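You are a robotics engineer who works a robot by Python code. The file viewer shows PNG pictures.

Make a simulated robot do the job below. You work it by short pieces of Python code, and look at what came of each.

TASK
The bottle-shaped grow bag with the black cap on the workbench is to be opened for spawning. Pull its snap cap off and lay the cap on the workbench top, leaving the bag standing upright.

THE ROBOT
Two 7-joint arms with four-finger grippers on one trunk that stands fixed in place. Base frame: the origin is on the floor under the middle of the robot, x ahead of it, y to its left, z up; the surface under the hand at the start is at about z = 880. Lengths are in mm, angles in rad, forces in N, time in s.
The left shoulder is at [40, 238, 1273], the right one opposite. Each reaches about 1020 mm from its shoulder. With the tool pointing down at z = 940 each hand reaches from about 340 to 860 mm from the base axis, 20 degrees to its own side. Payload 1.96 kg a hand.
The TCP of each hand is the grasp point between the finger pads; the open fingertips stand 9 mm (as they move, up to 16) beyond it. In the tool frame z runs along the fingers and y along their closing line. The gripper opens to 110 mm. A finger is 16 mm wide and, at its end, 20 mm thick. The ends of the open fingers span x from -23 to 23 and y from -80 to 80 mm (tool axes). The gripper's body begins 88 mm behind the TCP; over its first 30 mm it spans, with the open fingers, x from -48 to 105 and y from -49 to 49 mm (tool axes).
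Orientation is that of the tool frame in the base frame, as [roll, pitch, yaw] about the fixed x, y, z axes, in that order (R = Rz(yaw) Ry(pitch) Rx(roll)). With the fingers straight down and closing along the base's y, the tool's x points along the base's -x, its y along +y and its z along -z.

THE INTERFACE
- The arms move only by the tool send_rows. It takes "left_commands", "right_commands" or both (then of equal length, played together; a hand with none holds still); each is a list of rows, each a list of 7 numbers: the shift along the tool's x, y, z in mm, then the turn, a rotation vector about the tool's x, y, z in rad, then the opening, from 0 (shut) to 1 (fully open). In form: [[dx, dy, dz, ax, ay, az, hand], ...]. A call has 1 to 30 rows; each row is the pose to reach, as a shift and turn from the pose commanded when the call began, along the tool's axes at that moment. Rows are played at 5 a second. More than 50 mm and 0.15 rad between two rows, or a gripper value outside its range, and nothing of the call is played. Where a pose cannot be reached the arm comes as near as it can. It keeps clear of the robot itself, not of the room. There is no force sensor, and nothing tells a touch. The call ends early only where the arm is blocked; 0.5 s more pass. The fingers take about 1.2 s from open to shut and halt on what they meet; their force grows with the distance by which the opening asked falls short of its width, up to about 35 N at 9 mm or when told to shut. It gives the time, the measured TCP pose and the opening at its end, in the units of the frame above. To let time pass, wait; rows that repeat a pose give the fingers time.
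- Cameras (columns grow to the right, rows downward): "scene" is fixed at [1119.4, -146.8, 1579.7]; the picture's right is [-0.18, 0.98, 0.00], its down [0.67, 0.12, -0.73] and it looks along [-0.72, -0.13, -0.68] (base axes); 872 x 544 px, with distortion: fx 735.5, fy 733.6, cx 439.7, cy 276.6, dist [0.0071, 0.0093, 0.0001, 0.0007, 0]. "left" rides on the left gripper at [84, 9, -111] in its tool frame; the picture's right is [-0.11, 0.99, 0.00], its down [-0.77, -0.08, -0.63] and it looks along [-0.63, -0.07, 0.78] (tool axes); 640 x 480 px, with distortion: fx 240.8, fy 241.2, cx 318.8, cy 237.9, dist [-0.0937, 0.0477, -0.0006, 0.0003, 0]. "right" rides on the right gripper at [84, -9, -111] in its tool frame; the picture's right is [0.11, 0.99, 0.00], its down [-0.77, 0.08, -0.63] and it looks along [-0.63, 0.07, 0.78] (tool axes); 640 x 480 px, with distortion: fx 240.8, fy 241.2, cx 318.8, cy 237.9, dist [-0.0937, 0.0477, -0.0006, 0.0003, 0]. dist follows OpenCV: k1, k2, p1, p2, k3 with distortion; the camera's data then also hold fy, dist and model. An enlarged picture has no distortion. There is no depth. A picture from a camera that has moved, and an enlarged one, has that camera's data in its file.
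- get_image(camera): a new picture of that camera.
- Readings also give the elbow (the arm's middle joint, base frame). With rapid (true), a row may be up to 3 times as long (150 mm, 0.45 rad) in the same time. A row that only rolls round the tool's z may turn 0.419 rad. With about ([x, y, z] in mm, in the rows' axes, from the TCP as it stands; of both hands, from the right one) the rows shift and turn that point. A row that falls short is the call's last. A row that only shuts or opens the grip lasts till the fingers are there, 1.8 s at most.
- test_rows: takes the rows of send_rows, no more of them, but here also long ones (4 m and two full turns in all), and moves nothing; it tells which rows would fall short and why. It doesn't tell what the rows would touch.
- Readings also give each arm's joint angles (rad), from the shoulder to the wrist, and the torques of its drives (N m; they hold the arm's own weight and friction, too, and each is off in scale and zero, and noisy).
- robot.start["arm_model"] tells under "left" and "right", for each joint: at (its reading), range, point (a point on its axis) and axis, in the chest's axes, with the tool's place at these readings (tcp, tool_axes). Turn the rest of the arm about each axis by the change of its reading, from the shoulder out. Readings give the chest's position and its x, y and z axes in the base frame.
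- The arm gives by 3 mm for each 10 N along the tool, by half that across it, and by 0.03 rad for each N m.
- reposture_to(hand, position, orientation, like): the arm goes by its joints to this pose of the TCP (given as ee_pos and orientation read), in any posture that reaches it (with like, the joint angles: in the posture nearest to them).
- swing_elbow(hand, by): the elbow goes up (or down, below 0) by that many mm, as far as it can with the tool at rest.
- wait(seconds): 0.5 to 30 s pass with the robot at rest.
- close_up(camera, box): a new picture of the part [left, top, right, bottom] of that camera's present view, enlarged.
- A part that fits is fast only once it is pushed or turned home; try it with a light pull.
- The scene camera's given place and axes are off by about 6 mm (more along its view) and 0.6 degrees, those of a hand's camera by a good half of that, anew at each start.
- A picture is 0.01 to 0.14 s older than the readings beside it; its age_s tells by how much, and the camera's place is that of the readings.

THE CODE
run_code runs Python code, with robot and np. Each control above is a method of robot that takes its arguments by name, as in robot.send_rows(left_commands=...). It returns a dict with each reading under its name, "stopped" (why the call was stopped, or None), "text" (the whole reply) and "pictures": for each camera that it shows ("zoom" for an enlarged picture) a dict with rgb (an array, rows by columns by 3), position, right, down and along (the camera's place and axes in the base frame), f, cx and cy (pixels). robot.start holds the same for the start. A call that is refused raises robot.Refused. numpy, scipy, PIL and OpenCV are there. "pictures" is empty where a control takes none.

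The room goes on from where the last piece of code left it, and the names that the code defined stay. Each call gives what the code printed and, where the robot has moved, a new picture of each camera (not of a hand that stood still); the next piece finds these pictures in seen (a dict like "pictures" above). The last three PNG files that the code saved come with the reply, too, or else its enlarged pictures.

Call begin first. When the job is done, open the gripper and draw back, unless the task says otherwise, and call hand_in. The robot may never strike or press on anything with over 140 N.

Request:
begin()

```text
The code runs in /workdir/runs/start0.
time_s: 0.0
left_ee_pos: [447.5, 10.4, 1168.1]
left_orientation: [-3.14, 0.001, 2.783]
left_opening: 109.8
left_joint angles: [1.831, 0.34, -1.534, 2.018, -1.915, 1.916, -2.436]
left_joint torques: [20.91, -0.62, 11.44, -4.46, -0.1, 0.01, 0.02]
left_elbow: [454.2, 356.9, 1384.8]
right_ee_pos: [482.2, -549.4, 1221.6]
right_orientation: [3.141, 0.001, 2.78]
right_opening: 110.0
right_joint angles: [1.698, -0.108, 1.253, 1.717, 0.482, 2.396, 0.937]
right_joint torques: [30.09, 2.42, -12.06, 0.89, -0.45, 0.12, 0.91]
right_elbow: [478.4, -222.5, 1339.2]
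chest position: [-0.2, 1.0, 1273.4]
chest axes: [[1.0, 0.0, 0.0], [0.0, 1.0, 0.0], [0.0, 0.0, 1.0]]
at 0 s; pictures: scene, right, left
```

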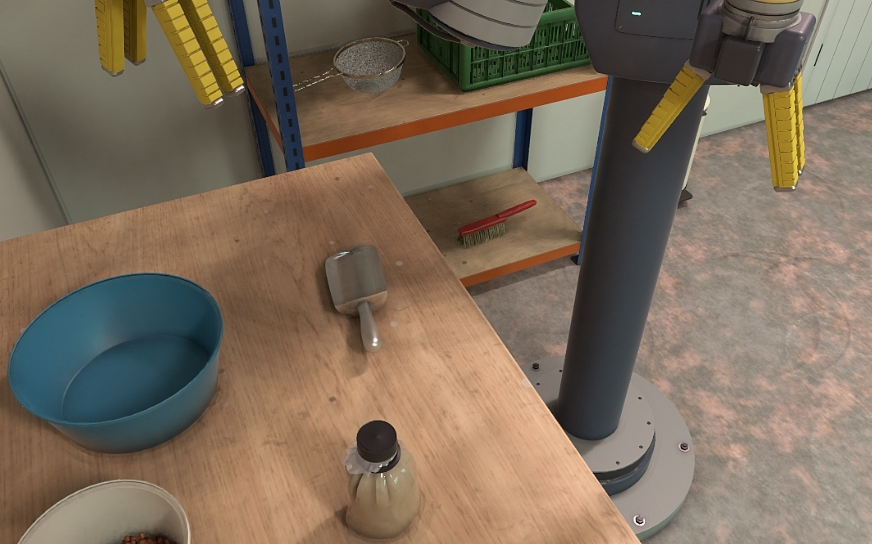

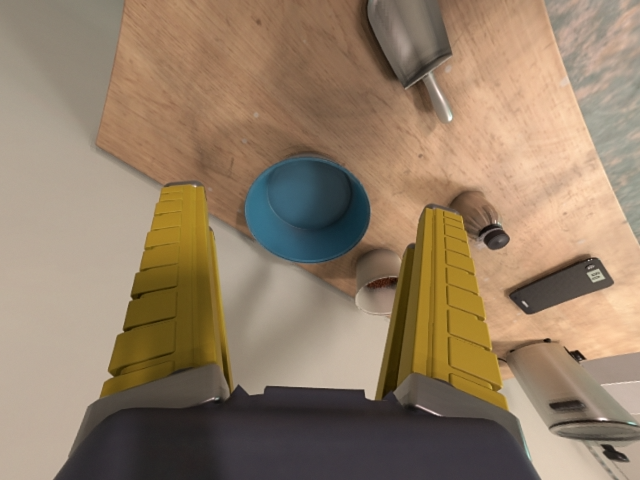

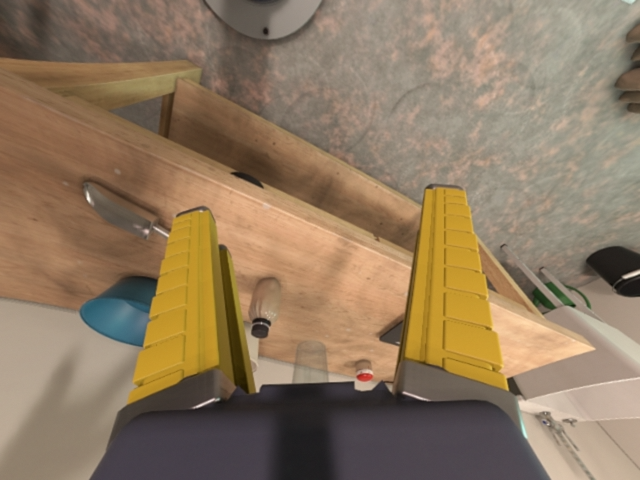

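```python
import numpy as np, json
s=robot.start
print(s.keys())
for k,v in s['pictures'].items():
    print(k,{kk:(vv if kk!='rgb' else vv.shape) for kk,vv in v.items()})
print(s['arm_model'])
z=robot.close_up(camera='scene',box=[310,400,460,544])
print({kk:(vv if kk!='rgb' else vv.shape) for kk,vv in z['pictures']['zoom'].items()})
z2=robot.close_up(camera='right',box=[430,170,530,270])
z3=robot.close_up(camera='left',box=[215,260,315,360])
```

```text
dict_keys(['stopped', 'text', 'time_s', 'left_ee_pos', 'left_orientation', 'left_opening', 'left_joint angles', 'left_joint torques', 'left_elbow', 'right_ee_pos', 'right_orientation', 'right_opening', 'right_joint angles', 'right_joint torques', 'right_elbow', 'chest position', 'chest axes', 'pictures', 'arm_model'])
scene {'position': array([1119.4, -146.8, 1579.7]), 'right': array([-0.1819,  0.9833,  0.    ]), 'down': array([ 0.6683,  0.1236, -0.7336]), 'along': array([-0.7213, -0.1334, -0.6796]), 'f': 735.5, 'cx': 439.7, 'cy': 276.6, 'fy': 733.6, 'dist': array([0.0071, 0.0093, 0.0001, 0.0007, 0.    ]), 'model': 'radial', 'age_s': 0.098, 'rgb': (544, 872, 3)}
right {'position': array([ 400.9, -528.3, 1332.1]), 'right': array([ 2.518e-01,  9.678e-01, -4.000e-04]), 'down': array([ 0.7513, -0.1953,  0.6304]), 'along': array([ 0.6099, -0.159 , -0.7764]), 'f': 240.8, 'cx': 318.8, 'cy': 237.9, 'fy': 241.2, 'dist': array([-0.0937,  0.0477, -0.0006,  0.0003,  0.    ]), 'model': 'radial', 'age_s': 0.044, 'rgb': (480, 640, 3)}
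left {'position': array([ 372.2,   49.2, 1278.4]), 'right': array([ 0.4496,  0.8932, -0.0024]), 'down': array([ 0.694 , -0.3477,  0.6306]), 'along': array([ 0.5623, -0.2852, -0.7762]), 'f': 240.8, 'cx': 318.8, 'cy': 237.9, 'fy': 241.2, 'dist': array([-0.0937,  0.0477, -0.0006,  0.0003,  0.    ]), 'model': 'radial', 'age_s': 0.049, 'rgb': (480, 640, 3)}
{'left': {'at': [1.83085, 0.34104, -1.53362, 2.0183, -1.91393, 1.9162, -2.43718], 'range': [[-1.15192, 2.96706], [-0.40143, 2.56563], [-2.56563, 2.56563], [0.03491, 2.51327], [-2.86234, 2.86234], [-2.86234, 2.86234], [-3.00197, 3.00197]], 'point': [[40.0, 161.1, 0.0], [40.0, 238.3, 0.0], [160.9, 282.7, 32.2], [453.4, 355.2, 111.2], [472.8, 242.5, 120.8], [446.8, 10.4, 121.9], [446.7, 10.3, 66.9]], 'axis': [[0.0, -1.0, 0.0], [-0.2571, 0.0, 0.9664], [-0.9107, -0.3345, -0.2423], [0.2689, -0.035, -0.9625], [0.1114, 0.9938, -0.0051], [0.7575, 0.421, 0.499], [0.0008, 0.0012, 1.0]], 'slides': [False, False, False, False, False, False, False], 'tcp': [446.6, 10.1, -105.9], 'tool_axes': [[-0.9361, 0.3518, 0.0004], [0.3518, 0.9361, -0.0015], [-0.0008, -0.0012, -1.0]]}, 'right': {'at': [1.69821, -0.10804, 1.25227, 1.71828, 0.48119, 2.39704, 0.93724], 'range': [[-1.15192, 2.96706], [-0.40143, 2.56563], [-2.56563, 2.56563], [0.03491, 2.51327], [-2.86234, 2.86234], [-2.86234, 2.86234], [-3.00197, 3.00197]], 'point': [[40.0, -161.1, 0.0], [40.0, -238.3, 0.0], [170.9, -224.0, 16.8], [478.4, -221.8, 66.6], [501.8, -327.3, 105.5], [482.2, -549.1, 175.9], [482.2, -549.1, 120.9]], 'axis': [[0.0, -1.0, 0.0], [0.1271, 0.0, -0.9919], [0.9861, 0.1078, 0.1264], [0.1542, -0.3113, -0.9377], [-0.0838, -0.9498, 0.3015], [0.4709, -0.7269, -0.4999], [0.0002, -0.0003, -1.0]], 'slides': [False, False, False, False, False, False, False], 'tcp': [482.2, -549.2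, -51.9], 'tool_axes': [[-0.935, 0.3545, -0.0003], [0.3545, 0.935, -0.0002], [0.0002, -0.0003, -1.0]]}}
{'position': array([1119.4, -146.8, 1579.7]), 'right': array([-0.1819,  0.9833,  0.    ]), 'down': array([ 0.6683,  0.1236, -0.7336]), 'along': array([-0.7213, -0.1334, -0.6796]), 'f': 2781.4, 'cx': 642.8, 'cy': -467.7, 'age_s': 0.098, 'rgb': (545, 872, 3)}
at 0 s; pictures: 002_zoom.png, 003_zoom.png, 004_zoom.png
```

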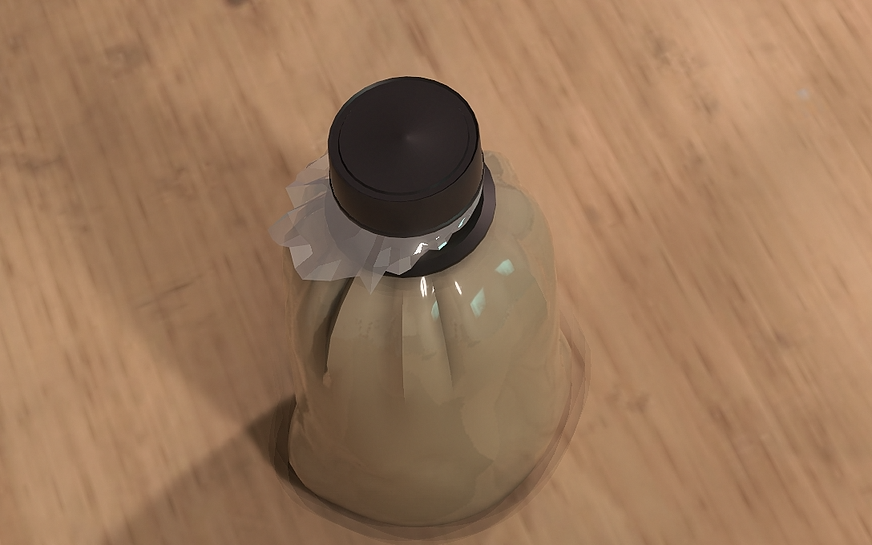

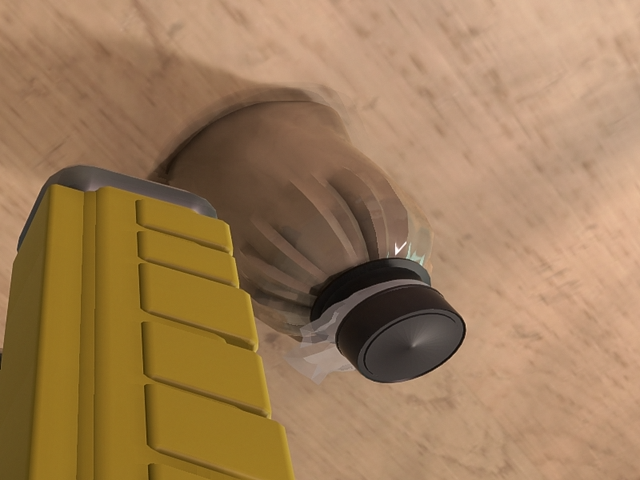

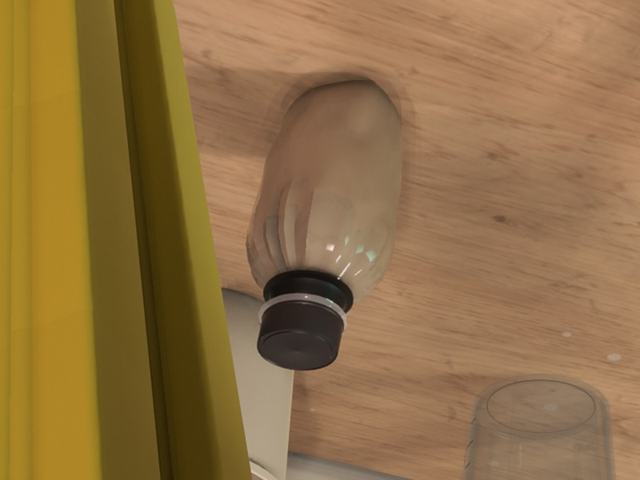

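```python
import cv2
from scipy.spatial.transform import Rotation as Rot
from PIL import Image
def ray(p,u,v):
    if 'dist' in p and p.get('dist') is not None:
        K=np.array([[p['f'],0,p['cx']],[0,p.get('fy',p['f']),p['cy']],[0,0,1]])
        x,y=cv2.undistortPointsIter(np.array([[[u,v]]],float),K,np.array(p['dist']),None,None,(3,100,1e-9))[0,0]
    else:
        x,y=(u-p['cx'])/p['f'],(v-p['cy'])/p['f']
    d=p['right']*x+p['down']*y+p['along']
    return np.array(p['position'],float),d/np.linalg.norm(d)
def tri(rs):
    A=np.zeros((3,3));b=np.zeros(3)
    for o,d in rs:
        M=np.eye(3)-np.outer(d,d);A+=M;b+=M@o
    x=np.linalg.solve(A,b)
    return x,[round(float(np.linalg.norm((np.eye(3)-np.outer(d,d))@(x-o))),1) for o,d in rs]
def onz(p,u,v,z):
    o,d=ray(p,u,v);return o+d*(z-o[2])/d[2]
def proj(p,X):
    X=np.atleast_2d(X)-p['position']
    c=np.stack([X@p['right'],X@p['down'],X@p['along']],1)
    K=np.array([[p['f'],0,p['cx']],[0,p.get('fy',p['f']),p['cy']],[0,0,1]])
    return cv2.projectPoints(c,np.zeros(3),np.zeros(3),K,np.array(p.get('dist',np.zeros(5)),float))[0][:,0]
np.set_printoptions(precision=3,suppress=True)
Z=z['pictures']['zoom'];Z2=z2['pictures']['zoom'];Z3=z3['pictures']['zoom']
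print(tri([ray(Z,407,136),ray(Z2,414,344),ray(Z3,298,349)]))
print(tri([ray(Z,407,136),ray(Z2,414,344)]))
print(tri([ray(Z,407,136),ray(Z3,298,349)]))
print(tri([ray(Z2,414,344),ray(Z3,298,349)]))
S=s['pictures']['scene'];R=s['pictures']['right'];L=s['pictures']['left']
print('scoop tip',tri([ray(S,373,349),ray(R,448,121)]))
print('corner',tri([ray(S,373,152),ray(L,0,70)]))
for uv in [(373,152),(640,543),(0,241),(382,505),(120,400),(110,520)]:
    print(uv,onz(S,*uv,880))
for uv in [(97,146),(545,0),(639,240),(560,285),(530,360),(378,265)]:
    print('R',uv,onz(R,*uv,880))
for uv in [(592,349),(400,328),(310,350),(364,368),(100,120)]:
    print('L',uv,onz(L,*uv,880))
print('cap w',np.linalg.norm(np.array([644,-120,1020])-Z['position'])*153/Z['f'])
```

```text
(array([ 741.915, -278.729, 1014.103]), [3.9, 3.1, 2.1])
(array([ 741.848, -277.975, 1012.175]), [3.2, 3.2])
(array([ 741.157, -276.364, 1016.241]), [2.2, 2.2])
(array([ 743.084, -281.438, 1013.742]), [1.2, 1.2])
scoop tip (array([ 545.988, -338.214,  902.705]), [2.6, 2.6])
corner (array([ 184.679, -399.79 ,  898.173]), [50.0, 50.0])
(373, 152) [  87.774 -453.878  880.   ]
(640, 543) [728.181 -14.755 880.   ]
(0, 241) [ 418.496 -935.258  880.   ]
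(382, 505) [ 734.696 -279.447  880.   ]
(120, 400) [ 657.409 -617.097  880.   ]
(110, 520) [ 801.721 -550.66   880.   ]
R (97, 146) [ 430.569 -975.229  880.   ]
R (545, 0) [ 434.109 -222.26   880.   ]
R (639, 240) [961.853 141.396 880.   ]
R (560, 285) [1118.508   40.784  880.   ]
R (530, 360) [1668.818  111.767  880.   ]
R (378, 265) [ 886.376 -490.854  880.   ]
L (592, 349) [1549.488  541.276  880.   ]
L (400, 328) [1102.175  -32.7    880.   ]
L (310, 350) [1102.359 -354.388  880.   ]
L (364, 368) [1337.156 -236.203  880.   ]
L (100, 120) [ 292.292 -298.746  880.   ]
cap w 40.422189132719545
at 0 s; pictures: none, as the robot has not moved
```

```python
from scipy.optimize import least_squares
AM=s['arm_model'];CH=np.array(s['chest position'])
def fk(hand,q):
    m=AM[hand];Rm=np.eye(3);t=np.zeros(3);pts=[]
    for i in range(7):
        a=np.array(m['axis'][i]);a=a/np.linalg.norm(a);p=np.array(m['point'][i])
        pts.append(Rm@p+t+CH)
        Ri=Rot.from_rotvec(a*(q[i]-m['at'][i])).as_matrix()
        t=t+Rm@(p-Ri@p);Rm=Rm@Ri
    return Rm@np.array(m['tcp'])+t+CH,Rm@np.array(m['tool_axes']).T,np.array(pts)
def ik(hand,P,Rt,q0):
    rg=np.array(AM[hand]['range'])
    def f(q):
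        p,r,_=fk(hand,q)
        return np.r_[(p-P)/100,Rot.from_matrix(r@Rt.T).as_rotvec(),0.003*(q-q0)]
    o=least_squares(f,np.clip(q0,rg[:,0]+.06,rg[:,1]-.06),bounds=(rg[:,0]+.05,rg[:,1]-.05))
    return o.x,np.linalg.norm(f(o.x)[:6])
def side(h,t):
    h=np.radians(h);t=np.radians(t)
    zt=np.array([np.cos(h)*np.cos(t),np.sin(h)*np.cos(t),-np.sin(t)])
    xt=np.array([np.cos(h)*np.sin(t),np.sin(h)*np.sin(t),np.cos(t)])
    return np.stack([xt,np.cross(zt,xt),zt],1)
def down(h): # camera side towards heading h
    return side(h,90)
B=np.array([742,-279,880.])
rng=np.random.default_rng(0)
for hand,P,Rt in [('left',B+[0,0,60],side(-50,12)),('right',B+[0,0,125],down(-50)),('right',B+[0,0,125],down(-140))]:
    print(hand)
    rg=np.array(AM[hand]['range'])
    for k in range(10):
        q0=np.array(AM[hand]['at']) if k==0 else rng.uniform(rg[:,0],rg[:,1])
        q,e=ik(hand,P,Rt,q0)
        if e<0.01: print(k,q,fk(hand,q)[2][3].round())
```

```text
left
0 [ 0.633 -0.351 -0.442  1.034 -2.595  0.575 -0.844] [307.  74. 960.]
1 [ 1.196 -0.067 -1.77   1.034  2.458  0.37   1.903] [ 446.  177. 1106.]
3 [ 0.823 -0.139 -0.991  1.034  0.573 -0.323 -2.952] [371. 150. 991.]
5 [ 0.698 -0.252 -0.667  1.034 -2.581  0.464 -0.547] [332. 109. 966.]
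7 [ 0.633 -0.351 -0.442  1.034 -2.595  0.575 -0.844] [307.  74. 960.]
right
0 [ 1.257 -0.351  0.993  1.111  1.206  2.314 -0.586] [ 450. -111. 1159.]
1 [ 1.251  0.47  -0.977  1.111  1.942 -2.293 -0.936] [ 432. -413. 1163.]
2 [ 1.299  0.495 -1.095  1.112  1.973 -2.197 -0.972] [ 432. -422. 1180.]
3 [ 1.824  0.436 -2.292  1.112 -1.442  1.368  0.965] [ 444. -402. 1356.]
4 [ 1.327  0.507 -1.162  1.112 -2.635  2.144  0.665] [ 433. -426. 1189.]
9 [ 1.165  0.404 -0.746  1.112  1.89  -2.499 -0.862] [ 431. -391. 1132.]
right
0 [ 1.257 -0.351  0.993  1.111  1.206  2.314  0.985] [ 450. -111. 1159.]
1 [ 1.898  0.361 -2.516  1.111 -1.182  1.239  2.496] [ 447. -375. 1383.]
2 [ 1.097 -0.186  0.512  1.111  1.281  2.812  0.789] [ 443. -172. 1099.]
3 [ 1.769 -0.351  2.148  1.111  0.742  1.442  1.4  ] [ 460. -111. 1339.]
5 [ 1.083  0.291 -0.455  1.111  1.861 -2.812  0.838] [ 432. -350. 1099.]
8 [ 1.769 -0.351  2.148  1.111  0.742  1.442  1.4  ] [ 460. -111. 1339.]
at 0 s; pictures: none, as the robot has not moved
```

```python
def family(hand,P,Rt,n=25):
    rg=np.array(AM[hand]['range']);out=[]
    for k in range(n):
        q0=np.array(AM[hand]['at']) if k==0 else rng.uniform(rg[:,0],rg[:,1])
        q,e=ik(hand,P,Rt,q0)
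        if e<0.01: out.append((q,fk(hand,q)[2][3].round()))
    for q,e in sorted(out,key=lambda a:a[1][2]): print(q,e)
RL=side(-25,12)
print('grasp');family('left',B+[0,0,60],RL)
print('stage');family('left',B+[0,0,60]-RL[:,2]*170+[0,0,100],RL)
```

```text
grasp
[ 0.645 -0.351 -0.759  1.048  2.378  0.635  0.665] [304.  66. 962.]
[ 0.645 -0.351 -0.759  1.048  2.378  0.635  0.665] [304.  66. 962.]
[ 0.645 -0.351 -0.759  1.048  2.378  0.635  0.665] [304.  66. 962.]
[ 0.645 -0.351 -0.759  1.047 -0.439 -0.635 -2.149] [304.  66. 962.]
[ 0.699 -0.304 -0.884  1.048  2.38   0.693  0.785] [323.  82. 969.]
[ 1.02  -0.181 -1.512  1.048  2.507  0.938  1.306] [ 407.  127. 1050.]
[ 1.035 -0.181 -1.541  1.047 -0.125 -0.946 -1.311] [ 410.  127. 1055.]
[ 1.111 -0.184 -1.681  1.047 -0.054 -0.985 -1.177] [ 423.  126. 1080.]
[ 1.159 -0.191 -1.769  1.047  2.596  1.006  1.509] [ 430.  124. 1096.]
[ 1.234 -0.211 -1.91   1.047  2.653  1.034  1.623] [ 438.  116. 1122.]
[ 1.458 -0.351 -2.383  1.047  0.311 -1.072 -0.534] [ 442.   66. 1204.]
stage
[ 0.344 -0.351 -0.717  1.892  2.399  1.243 -0.089] [201.  67. 898.]
[ 0.57  -0.153 -0.956  1.892  2.363  1.419  0.231] [289. 145. 919.]
[ 0.739 -0.055 -1.132  1.892  0.118 -1.526 -1.816] [347. 185. 957.]
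[ 0.743 -0.053 -1.136  1.892  2.368  1.529  0.438] [348. 186. 958.]
[ 1.026  0.032 -1.429  1.892  0.278 -1.66  -1.388] [ 421.  221. 1048.]
[ 1.285  0.034 -1.696  1.892  0.425 -1.732 -1.032] [ 464.  222. 1144.]
[ 1.367  0.02  -1.781  1.892  0.47  -1.744 -0.922] [ 472.  216. 1177.]
[ 1.529 -0.029 -1.948  1.892  0.556 -1.751 -0.705] [ 480.  196. 1243.]
[ 1.984 -0.351 -2.425  1.892  0.747 -1.617 -0.065] [ 424.   67. 1414.]
at 0 s; pictures: none, as the robot has not moved
```

```python
def rpy(Rm): return Rot.from_matrix(Rm).as_euler('xyz').tolist()
last=dict(s)
def pose(hand,r=None):
    r=r or last
    return np.array(r[hand+'_ee_pos']),Rot.from_euler('xyz',r[hand+'_orientation']).as_matrix()
def upd(r):
    last.update({k:v for k,v in r.items() if k!='pictures'});return r
def show(r,hands=('left','right')):
    print('t',r.get('time_s'),'stopped',r.get('stopped'))
    for h in hands:
        if h+'_ee_pos' in r: print(h,r[h+'_ee_pos'],r[h+'_orientation'],'open',r[h+'_opening'],'\n  q',r[h+'_joint angles'],'\n  tau',r[h+'_joint torques'],'elbow',r[h+'_elbow'])
P=B+[0,0,60]-RL[:,2]*210+[0,0,170]
q,e=ik('left',P,RL,np.array([1.285,0.034,-1.696,1.892,0.425,-1.732,-1.032]));print(P,q,e)
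r=upd(robot.reposture_to(hand='left',position=P.tolist(),orientation=rpy(RL),like=q.tolist()));show(r);print(r['text'])
```

```text
[ 555.834 -192.19  1153.661] [ 1.329  0.042 -1.557  2.068  0.632 -1.952 -1.049] 6.051505303978841e-06
t 6.4 stopped None
left [555.7, -192.2, 1154.1] [3.132, -1.365, -0.426] open 109.8 
  q [1.449, 0.04, -1.669, 2.072, 0.684, -1.948, -0.899] 
  tau [20.89, -2.42, 12.56, 1.65, -0.98, -0.57, 0.01] elbow [480.3, 222.5, 1215.8]
right [482.2, -549.4, 1221.6] [3.141, 0.001, 2.78] open 110.0 
  q [1.698, -0.108, 1.253, 1.719, 0.482, 2.396, 0.937] 
  tau [29.92, 1.63, -12.11, 1.01, -0.55, 0.11, 0.87] elbow [478.4, -222.5, 1339.2]
time_s: 6.4
left_ee_pos: [555.7, -192.2, 1154.1]
left_orientation: [3.132, -1.365, -0.426]
left_opening: 109.8
left_joint angles: [1.449, 0.04, -1.669, 2.072, 0.684, -1.948, -0.899]
left_joint torques: [20.89, -2.42, 12.56, 1.65, -0.98, -0.57, 0.01]
left_elbow: [480.3, 222.5, 1215.8]
right_ee_pos: [482.2, -549.4, 1221.6]
right_orientation: [3.141, 0.001, 2.78]
right_opening: 110.0
right_joint angles: [1.698, -0.108, 1.253, 1.719, 0.482, 2.396, 0.937]
right_joint torques: [29.92, 1.63, -12.11, 1.01, -0.55, 0.11, 0.87]
right_elbow: [478.4, -222.5, 1339.2]
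chest position: [-0.2, 1.0, 1273.4]
chest axes: [[1.0, 0.0, 0.0], [0.0, 1.0, 0.0], [0.0, 0.0, 1.0]]
at 6 s; pictures: scene, left
```

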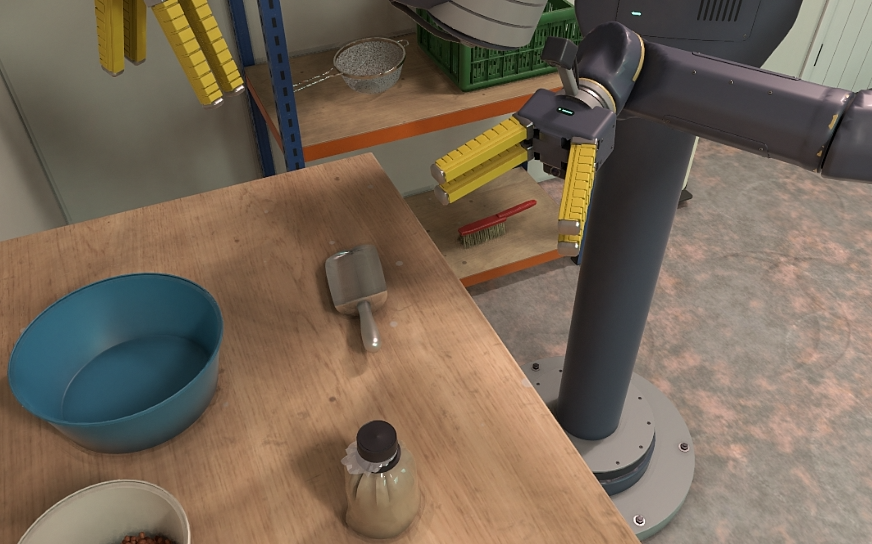

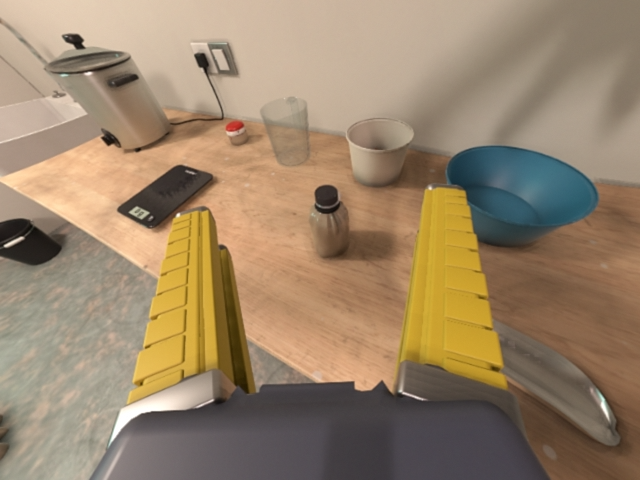

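```python
def rows_to(hand,P,Rt=None,g=1.0,step=25,astep=0.1,n=None,frm=None):
    p0,R0=frm if frm is not None else pose(hand)
    Rt=R0 if Rt is None else Rt
    d=R0.T@(np.array(P,float)-p0);a=Rot.from_matrix(R0.T@Rt).as_rotvec()
    n=n or int(max(1,np.ceil(np.linalg.norm(d)/step),np.ceil(np.linalg.norm(a)/astep)))
    return [[*map(float,d*k/n),*map(float,a*k/n),float(g)] for k in range(1,n+1)]
def go(hand,P,Rt=None,g=1.0,test=True,**kw):
    rows=rows_to(hand,P,Rt,g,**kw)
    r=upd(robot.send_rows(**{hand+'_commands':rows}));show(r,(hand,));return r
zA=robot.close_up(camera='left',box=[280,175,380,270])['pictures']['zoom']
P=B+[0,0,65]-RL[:,2]*110
print(robot.test_rows(left_commands=rows_to('left',P,RL))['text'])
r=go('left',P,RL,step=20)
Lp=r['pictures']['left']
uv=proj(Lp,[B,B+[0,0,134]]);print(uv)
zB=robot.close_up(camera='left',box=[240,110,420,290])['pictures']['zoom']
```

```text
every row is in reach
t 9.1 stopped None
left [644.1, -234.2, 968.9] [-3.117, -1.361, -0.461] open 110.1 
  q [1.304, -0.063, -1.958, 1.56, 0.25, -1.475, -0.836] 
  tau [22.37, -3.65, 11.85, 2.33, -0.89, -0.51, -0.03] elbow [459.6, 180.6, 1147.9]
Traceback (most recent call last):
  File "code6", line 15, in <module>
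    Lp=r['pictures']['left']
       ~~~~~~~~~~~~~^^^^^^^^
KeyError: 'left'
at 9 s; pictures: scene, left, 007_zoom.png
```

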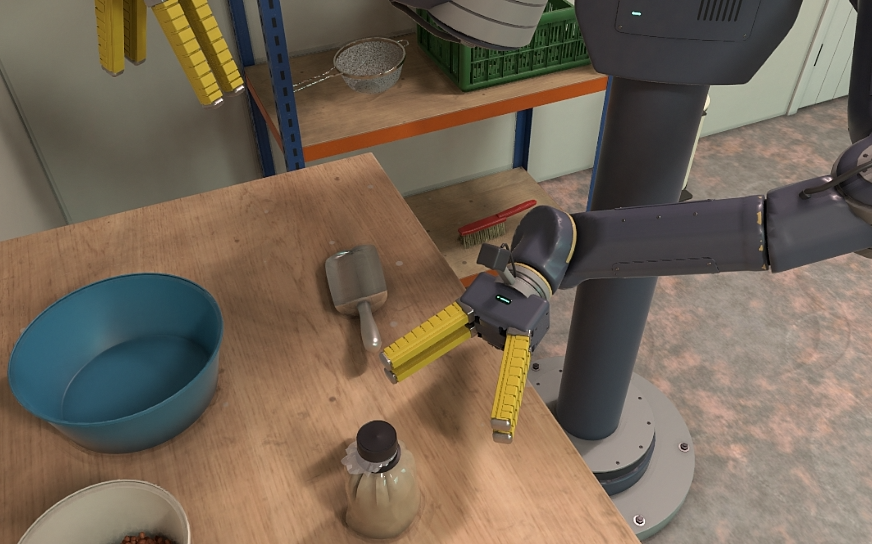

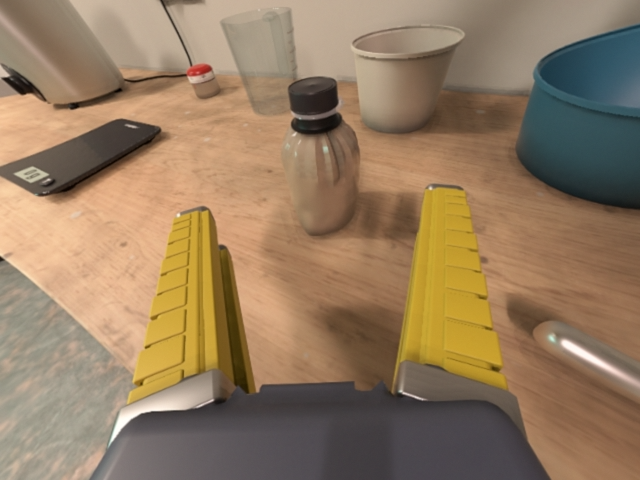

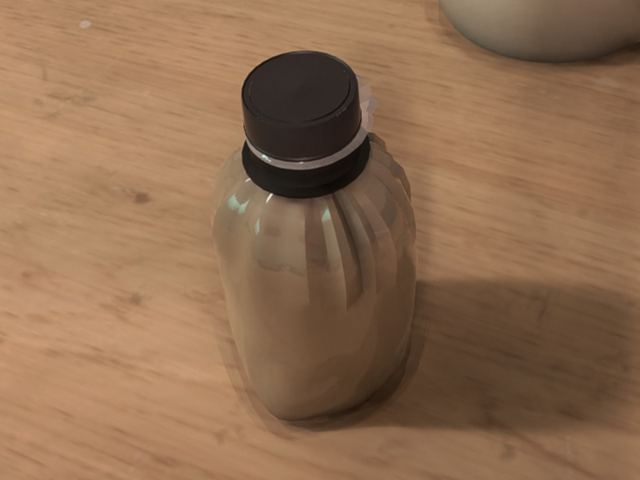

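```python
zB=robot.close_up(camera='left',box=[240,65,400,245])['pictures']['zoom']
zC=robot.close_up(camera='left',box=[270,70,360,145])['pictures']['zoom']
print(zB['position'],zB['f'],zC['f'])
print(proj(zB,[B,B+[0,0,134]]),proj(zC,[B+[0,0,134]]),proj(zA,[B+[0,0,134]]))
```

```text
[ 557.6 -203.7 1072.6] 618.1 1444.5
[[333.782 387.225]
 [291.179  40.284]] [[283.791  58.919]] [[292.029  77.042]]
at 9 s; pictures: 011_zoom.png, 012_zoom.png
```

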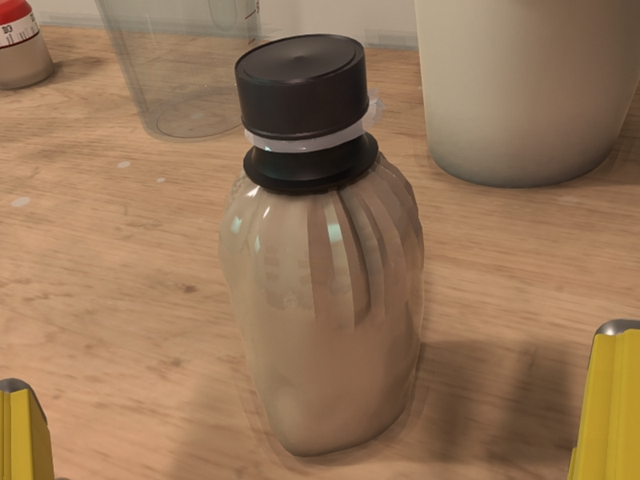

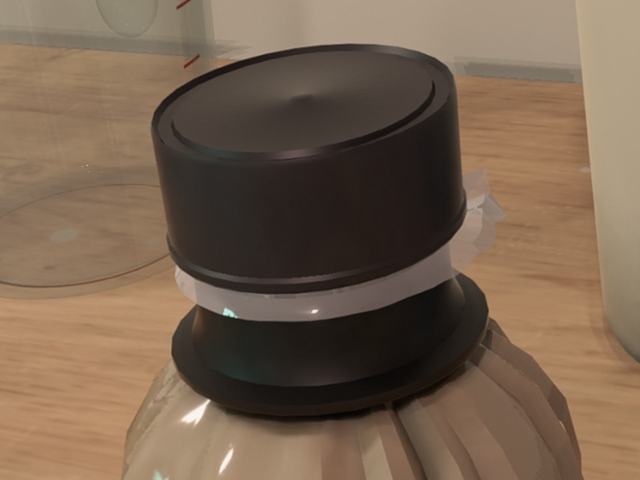

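```python
rs=[ray(zA,301,89),ray(zC,303,99),ray(Z,407,136),ray(Z2,414,344),ray(Z3,298,349)]
print(tri(rs));print(tri(rs[:2]));print(tri([rs[0],rs[1],rs[3],rs[4]]))
C=tri(rs)[0]
# draw model
def overlay(p,circles,name,pts=()):
    im=np.ascontiguousarray(p['rgb']).copy()
    th=np.linspace(0,2*np.pi,60)
    for c,rad in circles:
        X=np.array(c)+np.stack([np.cos(th),np.sin(th),0*th],1)*rad
        for u,v in proj(p,X): cv2.circle(im,(int(round(u)),int(round(v))),1,(0,255,0),-1)
    for X in pts:
        u,v=proj(p,X)[0];cv2.drawMarker(im,(int(round(u)),int(round(v))),(255,0,0),cv2.MARKER_CROSS,10,1)
    Image.fromarray(im).save(name)
C=tri(rs[:2])[0]
cs=[(C,19.5),(C-[0,0,20],20),(C-[0,0,38],22),(C-[0,0,70],35),([C[0],C[1],880],35)]
overlay(zB,cs,'a.png',[C]);overlay(zA,cs,'b.png',[C])
RR=down(-25)
family('right',C+[0,0,-10],RR)
```

```text
(array([ 740.729, -279.431, 1012.176]), [2.4, 2.4, 4.2, 2.7, 4.0])
(array([ 739.851, -280.324, 1010.024]), [0.3, 0.3])
(array([ 742.516, -281.134, 1011.226]), [2.8, 2.0, 1.0, 3.7])
[ 1.07   0.292 -0.447  1.121  1.853 -2.812 -1.172] [ 430. -351. 1094.]
[ 1.245 -0.351  0.987  1.121  1.214  2.314 -1.027] [ 448. -111. 1155.]
[ 1.245 -0.351  0.987  1.121  1.214  2.313 -1.027] [ 448. -111. 1155.]
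[ 1.245 -0.351  0.987  1.121  1.214  2.314 -1.027] [ 448. -111. 1155.]
[ 1.245 -0.351  0.987  1.121  1.214  2.314 -1.027] [ 448. -111. 1155.]
[ 1.381  0.532 -1.302  1.121  2.026 -2.029 -1.47 ] [ 432. -435. 1207.]
[ 1.472  0.546 -1.498  1.121  2.089 -1.886 -1.529] [ 433. -439. 1237.]
[ 1.533  0.546 -1.63   1.121 -2.125  1.793  0.453] [ 435. -439. 1257.]
[ 1.548  0.545 -1.662  1.122 -2.093  1.772  0.463] [ 435. -439. 1262.]
[ 1.567  0.543 -1.703  1.121 -2.052  1.743  0.474] [ 435. -438. 1268.]
[ 1.579  0.542 -1.729  1.121  2.173 -1.726 -1.603] [ 436. -438. 1272.]
[ 1.678  0.518 -1.947  1.121 -1.808  1.579  0.526] [ 438. -430. 1304.]
[ 1.695  0.512 -1.986  1.121 -1.768  1.554  0.531] [ 439. -428. 1310.]
[ 1.73   0.498 -2.066  1.121  2.328 -1.501 -1.73 ] [ 440. -423. 1322.]
[ 1.766 -0.351  2.154  1.121  0.749  1.428 -0.61 ] [ 460. -111. 1338.]
[ 1.894  0.366 -2.516  1.121 -1.186  1.227  0.498] [ 447. -378. 1382.]
[ 1.894  0.366 -2.516  1.121 -1.186  1.227  0.498] [ 447. -378. 1382.]
[ 1.894 -0.234  2.516  1.121  0.472  1.205 -0.399] [ 461. -154. 1386.]
at 9 s; pictures: a.png, b.png
```

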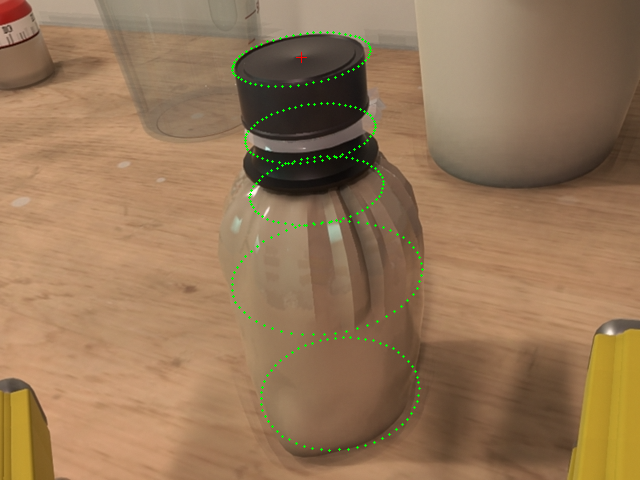

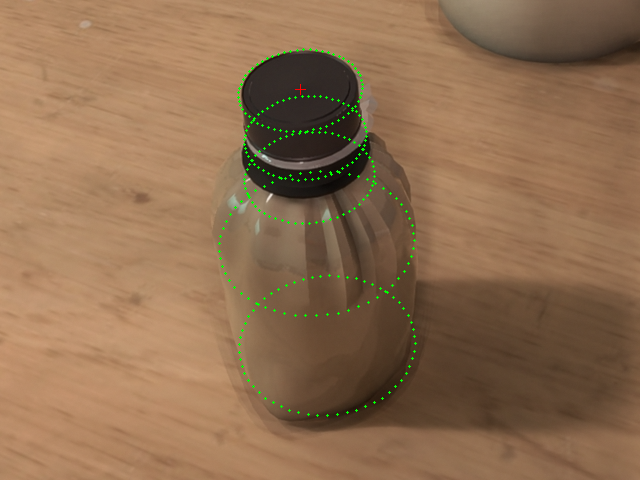

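```python
C=np.array([740.5,-280,1011.])
p0,R0=pose('right')
print(Rot.from_matrix(R0.T@RR).as_rotvec())
rows=rows_to('right',C+[0,0,140],RR,n=28)
rows2=rows+[rows_to('right',C+[0,0,70],RR,n=1)[0],rows_to('right',C+[0,0,-10],RR,n=1)[0]]
t=robot.test_rows(right_commands=rows2);print(t)
```

```text
[-0.001  0.001 -3.067]
{'stopped': None, 'text': 'every row is in reach', 'every row is in reach': '', 'pictures': {}}
at 9 s; pictures: scene
```

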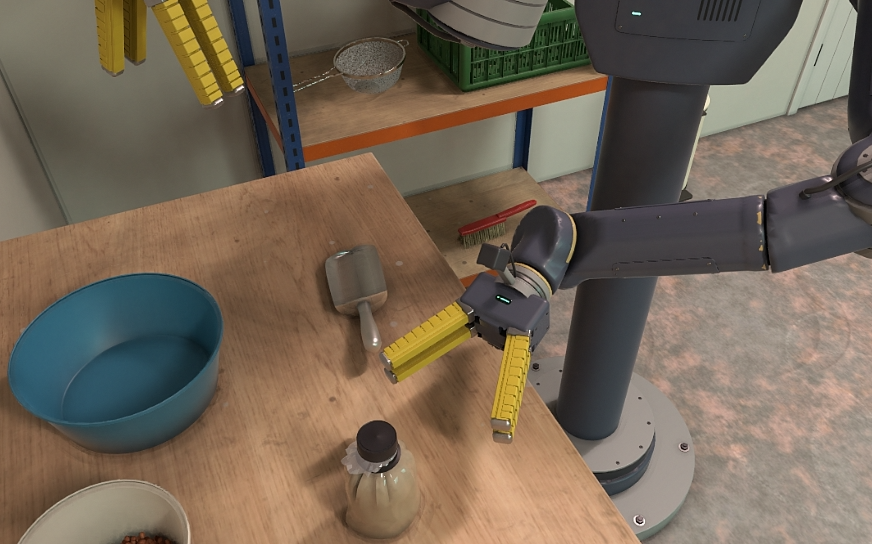

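```python
r=go('right',C+[0,0,140],RR,n=28)
Rp=robot.get_image(camera='right')['pictures']['right']
u,v=proj(Rp,C)[0];print(u,v)
zR1=robot.close_up(camera='right',box=[int(u-60),int(v-60),int(u+60),int(v+60)])['pictures']['zoom']
```

```text
t 15.1 stopped None
right [739.2, -280.0, 1149.7] [3.139, 0.001, -0.438] open 110.0 
  q [1.868, -0.386, 1.904, 1.08, 0.646, 1.834, -0.778] 
  tau [36.41, 3.49, -10.18, -1.32, -0.36, 0.12, 0.93] elbow [446.3, -100.4, 1387.4]
318.18632756044485 148.60286747729458
at 15 s; pictures: scene, right, 017_zoom.png
```

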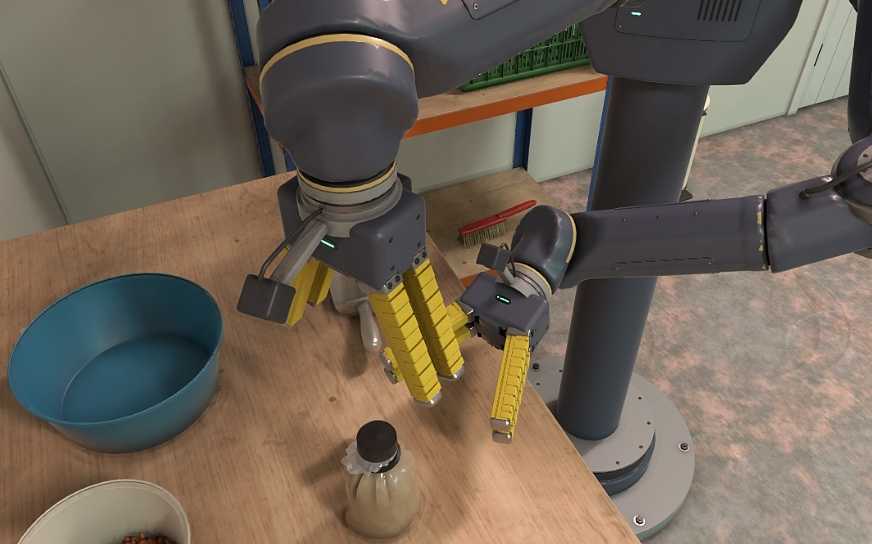

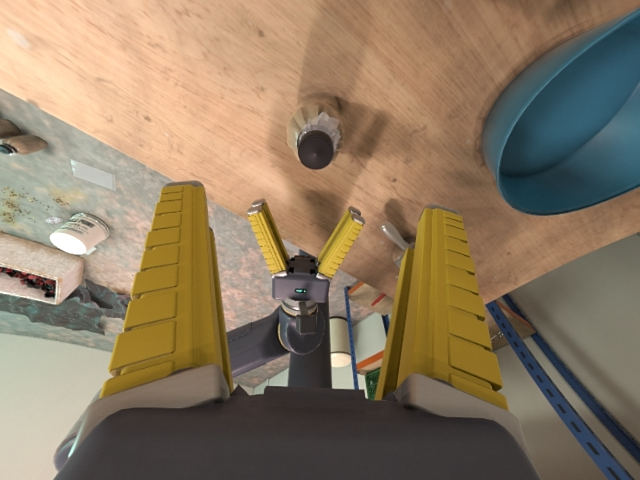

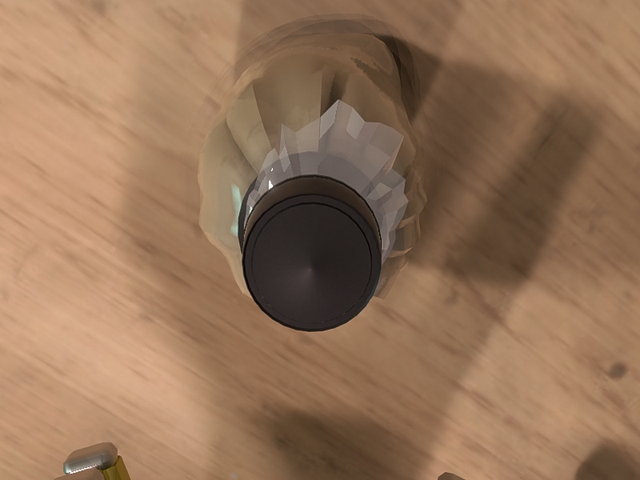

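```python
rs=[ray(zA,301,89),ray(zC,303,99),ray(zR1,311,270),ray(Z2,414,344),ray(Z,407,136)]
print(tri(rs[:4]));print(tri(rs[:3]));print(tri(rs[2:4]));print(tri(rs[1:3]))
# rim fit
obs=[(zC,[(152,130),(165,100),(215,68),(280,49),(350,44),(410,50),(448,68),(456,88),(440,113),(380,145),(300,163),(225,166),(175,156)]),
     (zR1,[(243,262),(262,215),(312,195),(362,215),(381,262),(360,311),(311,331),(262,312)]),
     (zA,[(242,93),(260,64),(305,51),(345,63),(358,87),(340,115),(297,128),(255,117)]),
     (Z,[(332,140),(352,97),(407,76),(462,95),(480,136),(460,180),(405,200),(350,182)])]
def fit(obs,free=True):
    def f(x):
        n=np.array([x[3],x[4],1]);n/=np.linalg.norm(n);out=[]
        for i,(p,pts) in enumerate(obs):
            c=x[:3]+p['right']*x[6+2*i]+p['down']*x[7+2*i]
            for uv in pts:
                o,d=ray(p,*uv);X=o+d*((c-o)@n)/(d@n);out.append(np.linalg.norm(X-c)-x[5])
        return np.r_[out,0.1*x[6:]]
    o=least_squares(f,np.r_[C,0,0,18.5,np.zeros(2*len(obs))]);return o.x,np.abs(o.fun).max()
print(fit(obs))
C=tri(rs[:3])[0]
cs=[(C,18.7),(C-[0,0,15],19),(C-[0,0,28],21),(C-[0,0,60],36),([C[0],C[1],880],35)]
overlay(zR1,cs,'a.png',[C]);overlay(Z,cs,'b.png',[C]);overlay(zC,cs,'c.png',[C])
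```

```text
(array([ 738.5  , -279.228, 1012.346]), [1.0, 1.7, 4.0, 4.4])
(array([ 736.016, -277.665, 1012.49 ]), [1.6, 1.2, 1.9])
(array([ 739.116, -279.518, 1015.305]), [3.7, 3.7])
(array([ 735.594, -276.822, 1011.67 ]), [1.3, 1.3])
(array([ 740.224, -278.274, 1012.897,   -0.012,    0.004,   18.196,
          1.849,    3.122,   -0.91 ,    3.279,    2.085,    1.479,
          2.762,    0.904]), np.float64(0.5188748850659586))
at 15 s; pictures: a.png, b.png, c.png
```

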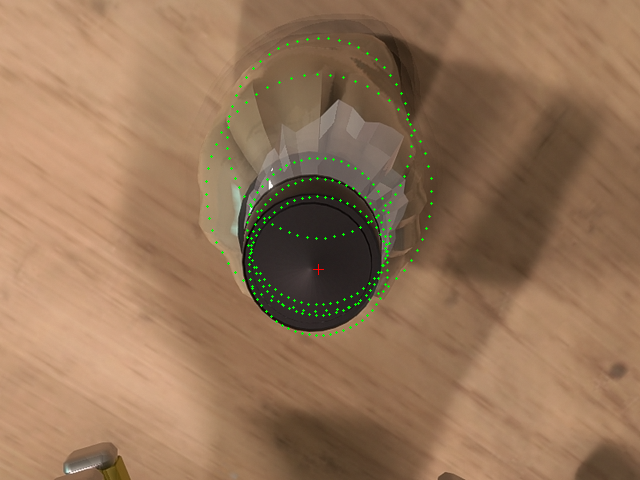

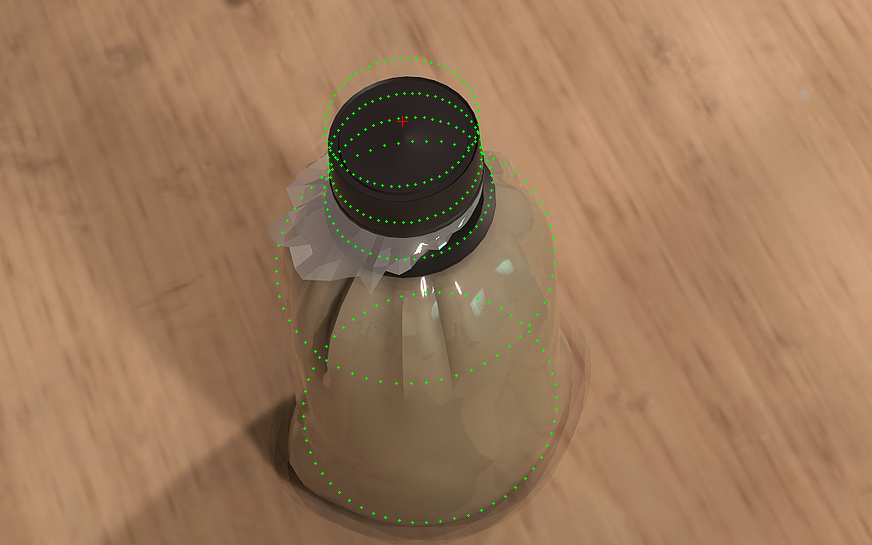

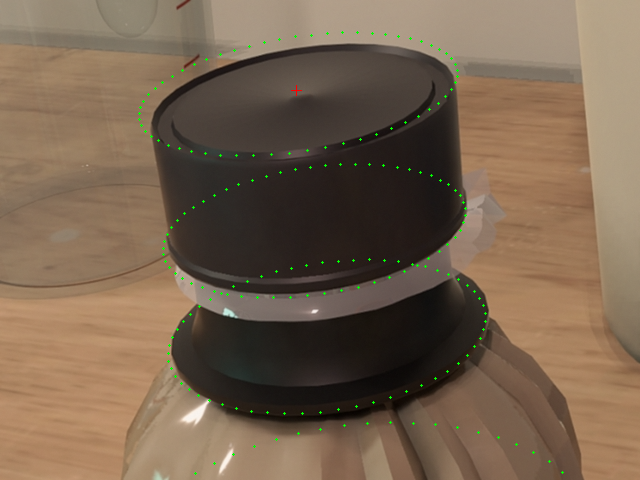

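```python
C=np.array([739.,-279,1011.5])
G=np.array([739,-279,935.])
r=go('left',G-RL[:,2]*70,RL,step=15)
r=go('left',G+RL[:,2]*5,RL,step=10)
zL=robot.close_up(camera='left',box=[160,10,480,330])['pictures']['zoom']
zR=robot.close_up(camera='right',box=[250,80,390,220])['pictures']['zoom']
```

```text
t 16.2 stopped None
left [676.8, -248.8, 947.3] [3.106, -1.361, -0.402] open 110.1 
  q [1.292, -0.113, -1.984, 1.395, 0.192, -1.333, -0.829] 
  tau [23.14, -3.48, 10.98, 1.58, -0.82, -0.69, 0.02] elbow [455.7, 159.7, 1139.5]
t 18.2 stopped None
left [745.3, -280.6, 933.4] [3.141, -1.358, -0.438] open 110.1 
  q [1.292, -0.248, -2.044, 1.019, 0.126, -1.035, -0.845] 
  tau [23.6, -4.36, 9.03, -1.4, -0.7, -0.65, -0.01] elbow [439.9, 100.4, 1140.2]
at 18 s; pictures: scene, left, 021_zoom.png, 022_zoom.png
```

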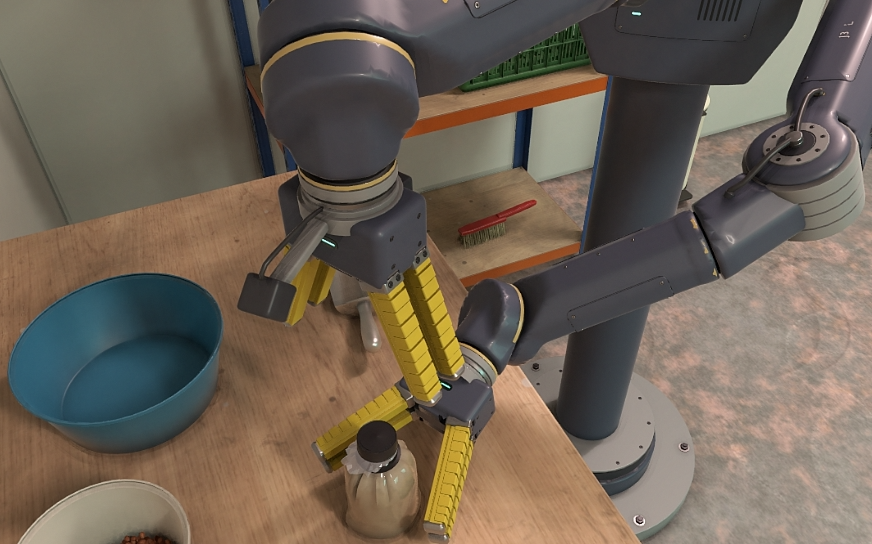

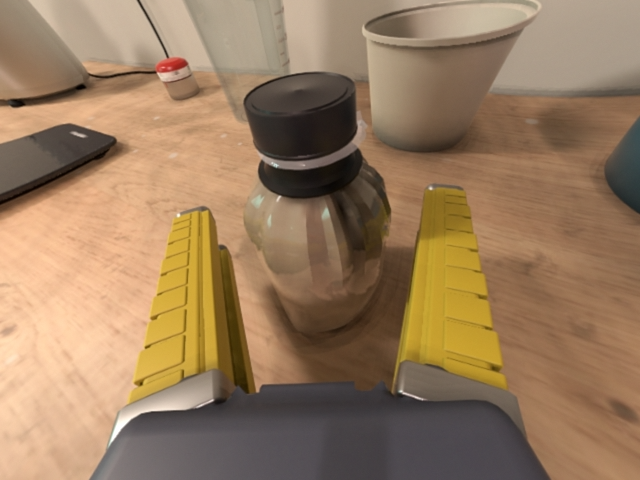

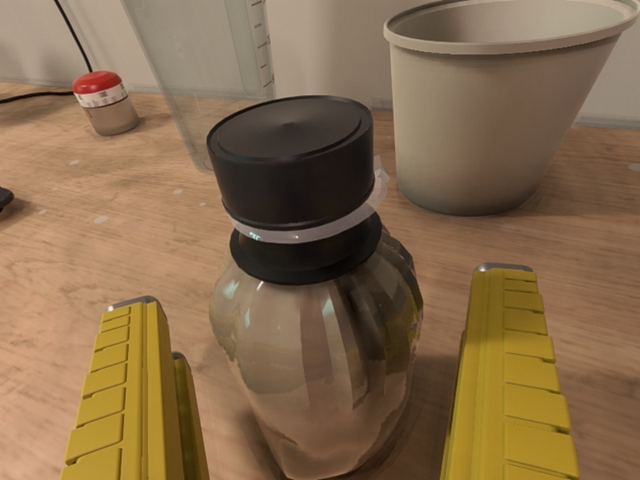

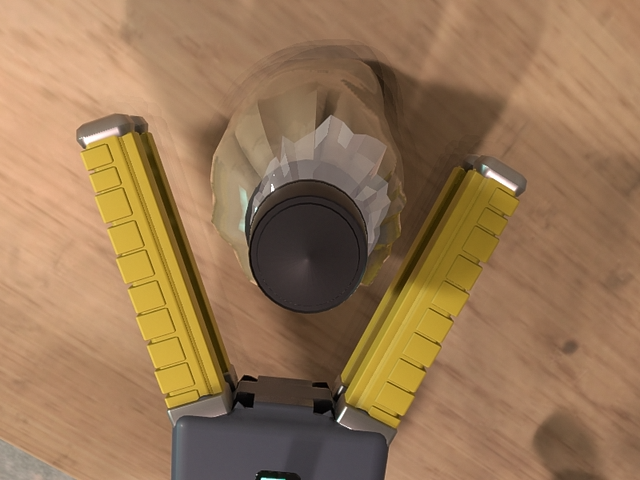

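```python
pl,Rl=pose('left')
print(tri([ray(zL,289,123),ray(zC,303,99),ray(zA,301,89)]))
c2=tri([ray(zL,289,123),ray(zR,308,261)]);print(c2, Rl.T@(c2[0]-pl))
for uv in [(209,312),(424,315),(235,385),(415,385),(262,445),(397,430)]:
    o,d=ray(zL,*uv);h=np.array([RL[0,2],RL[1,2],0]);h/=np.linalg.norm(h)
    X=o+d*((C-o)@h)/(d@h);print(uv,X,Rl.T@(X-pl))
for uv in [(211,185),(404,200),(100,130),(485,165),(283,395)]:
    X=onz(zR,*uv,950);print(uv,X,Rl.T@(X-pl))
```

```text
(array([ 738.387, -279.265, 1011.401]), [1.1, 0.8, 0.7])
(array([ 736.211, -276.76 , 1013.124]), [0.8, 0.8]) [ 75.843   0.393 -26.474]
(209, 312) [ 754.661 -245.415  958.396] [ 23.071 -35.827 -11.601]
(424, 315) [ 723.632 -311.956  947.476] [12.423 37.592 -9.131]
(235, 385) [ 756.703 -241.035  911.829] [-22.447 -40.665  -1.777]
(415, 385) [ 722.743 -313.863  900.533] [-33.46   39.69    0.788]
(262, 445) [ 758.26  -237.697  844.009] [-88.739 -44.357  12.538]
(397, 430) [ 724.735 -309.592  853.006] [-79.917  34.971  10.815]
(211, 185) [ 753.731 -243.41   950.   ] [ 14.507 -37.248 -11.483]
(404, 200) [ 725.204 -309.797  950.   ] [14.997 34.97  -9.169]
(100, 130) [ 783.662 -213.493  950.   ] [ 17.552 -77.044   2.586]
(485, 165) [ 727.399 -341.011  950.   ] [18.213 62.297  5.73 ]
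(283, 395) [ 663.004 -238.01   950.   ] [ -3.329  -3.61  -94.011]
at 18 s; pictures: none, as the robot has not moved
```

```python
def grip(hand,g,n=3):
    r=upd(robot.send_rows(**{hand+'_commands':[[0,0,0,0,0,0,g]]*n}));print(hand,'asked',round(g*110,1),'reads',r[hand+'_opening'],r[hand+'_ee_pos'],r['stopped']);return r
for w in (88,80,74,69):
    r=grip('left',w/110)
zR=robot.close_up(camera='right',box=[250,80,390,220])['pictures']['zoom']
```

```text
left asked 88.0 reads 88.4 [745.4, -280.4, 933.8] None
left asked 80.0 reads 79.7 [745.4, -280.4, 933.8] None
left asked 74.0 reads 74.9 [745.5, -280.4, 933.8] None
left asked 69.0 reads 70.2 [745.4, -280.2, 933.8] None
at 23 s; pictures: scene, left, 028_zoom.png
```

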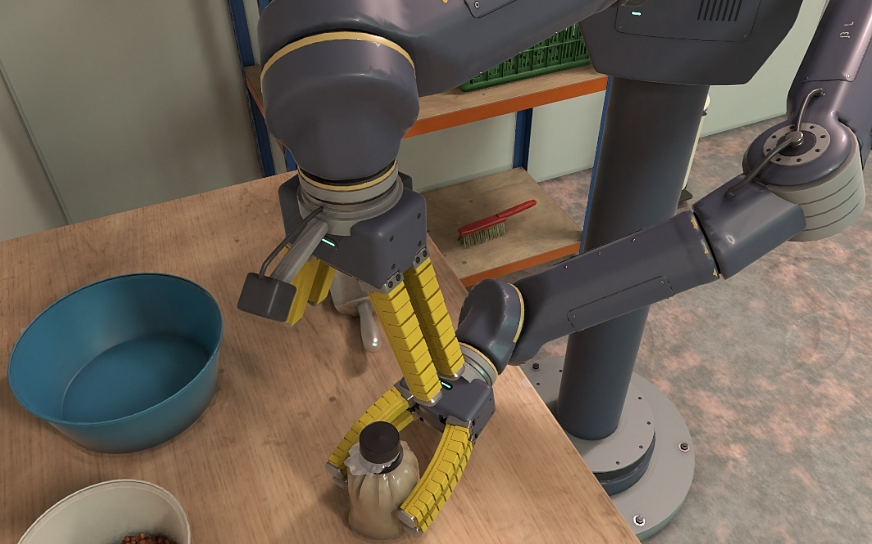

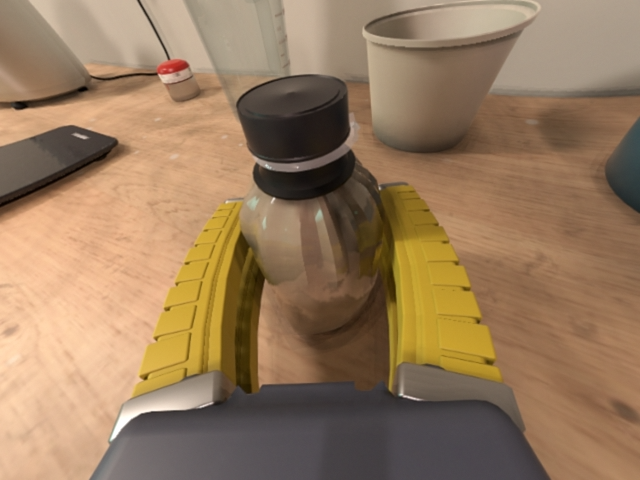

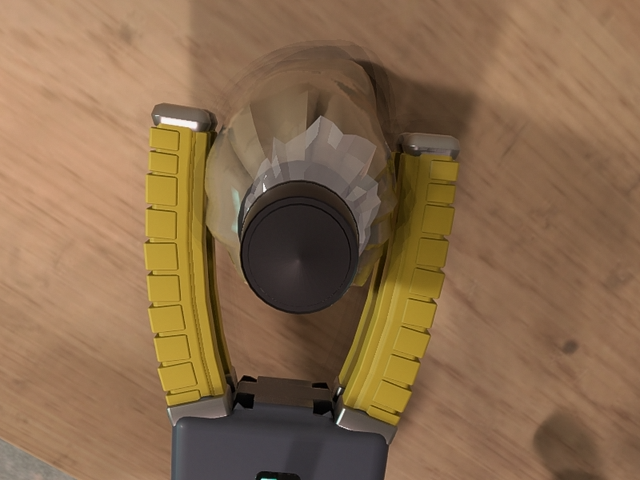

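```python
GL=63/110
r=grip('left',GL,4)
zL=robot.close_up(camera='left',box=[160,10,480,330])['pictures']['zoom']
r=go('right',C+[0,1,45],RR,g=70/110,step=15)
Rp=robot.get_image(camera='right')['pictures']['right']
u,v=proj(Rp,C)[0];print(u,v)
zR=robot.close_up(camera='right',box=[int(u-110),int(v-90),int(u+110),int(v+90)])['pictures']['zoom']
```

```text
left asked 63.0 reads 64.8 [745.6, -281.1, 933.7] None
t 26.0 stopped None
right [741.0, -279.1, 1055.6] [3.141, 0.002, -0.432] open 70.8 
  q [1.747, -0.403, 1.922, 1.124, 0.794, 1.672, -0.742] 
  tau [36.94, 3.16, -11.07, -0.58, -0.31, 0.08, 0.88] elbow [455.3, -92.8, 1334.2]
319.9884805892646 195.0052399469737
at 26 s; pictures: scene, right, left, 031_zoom.png, 034_zoom.png
```

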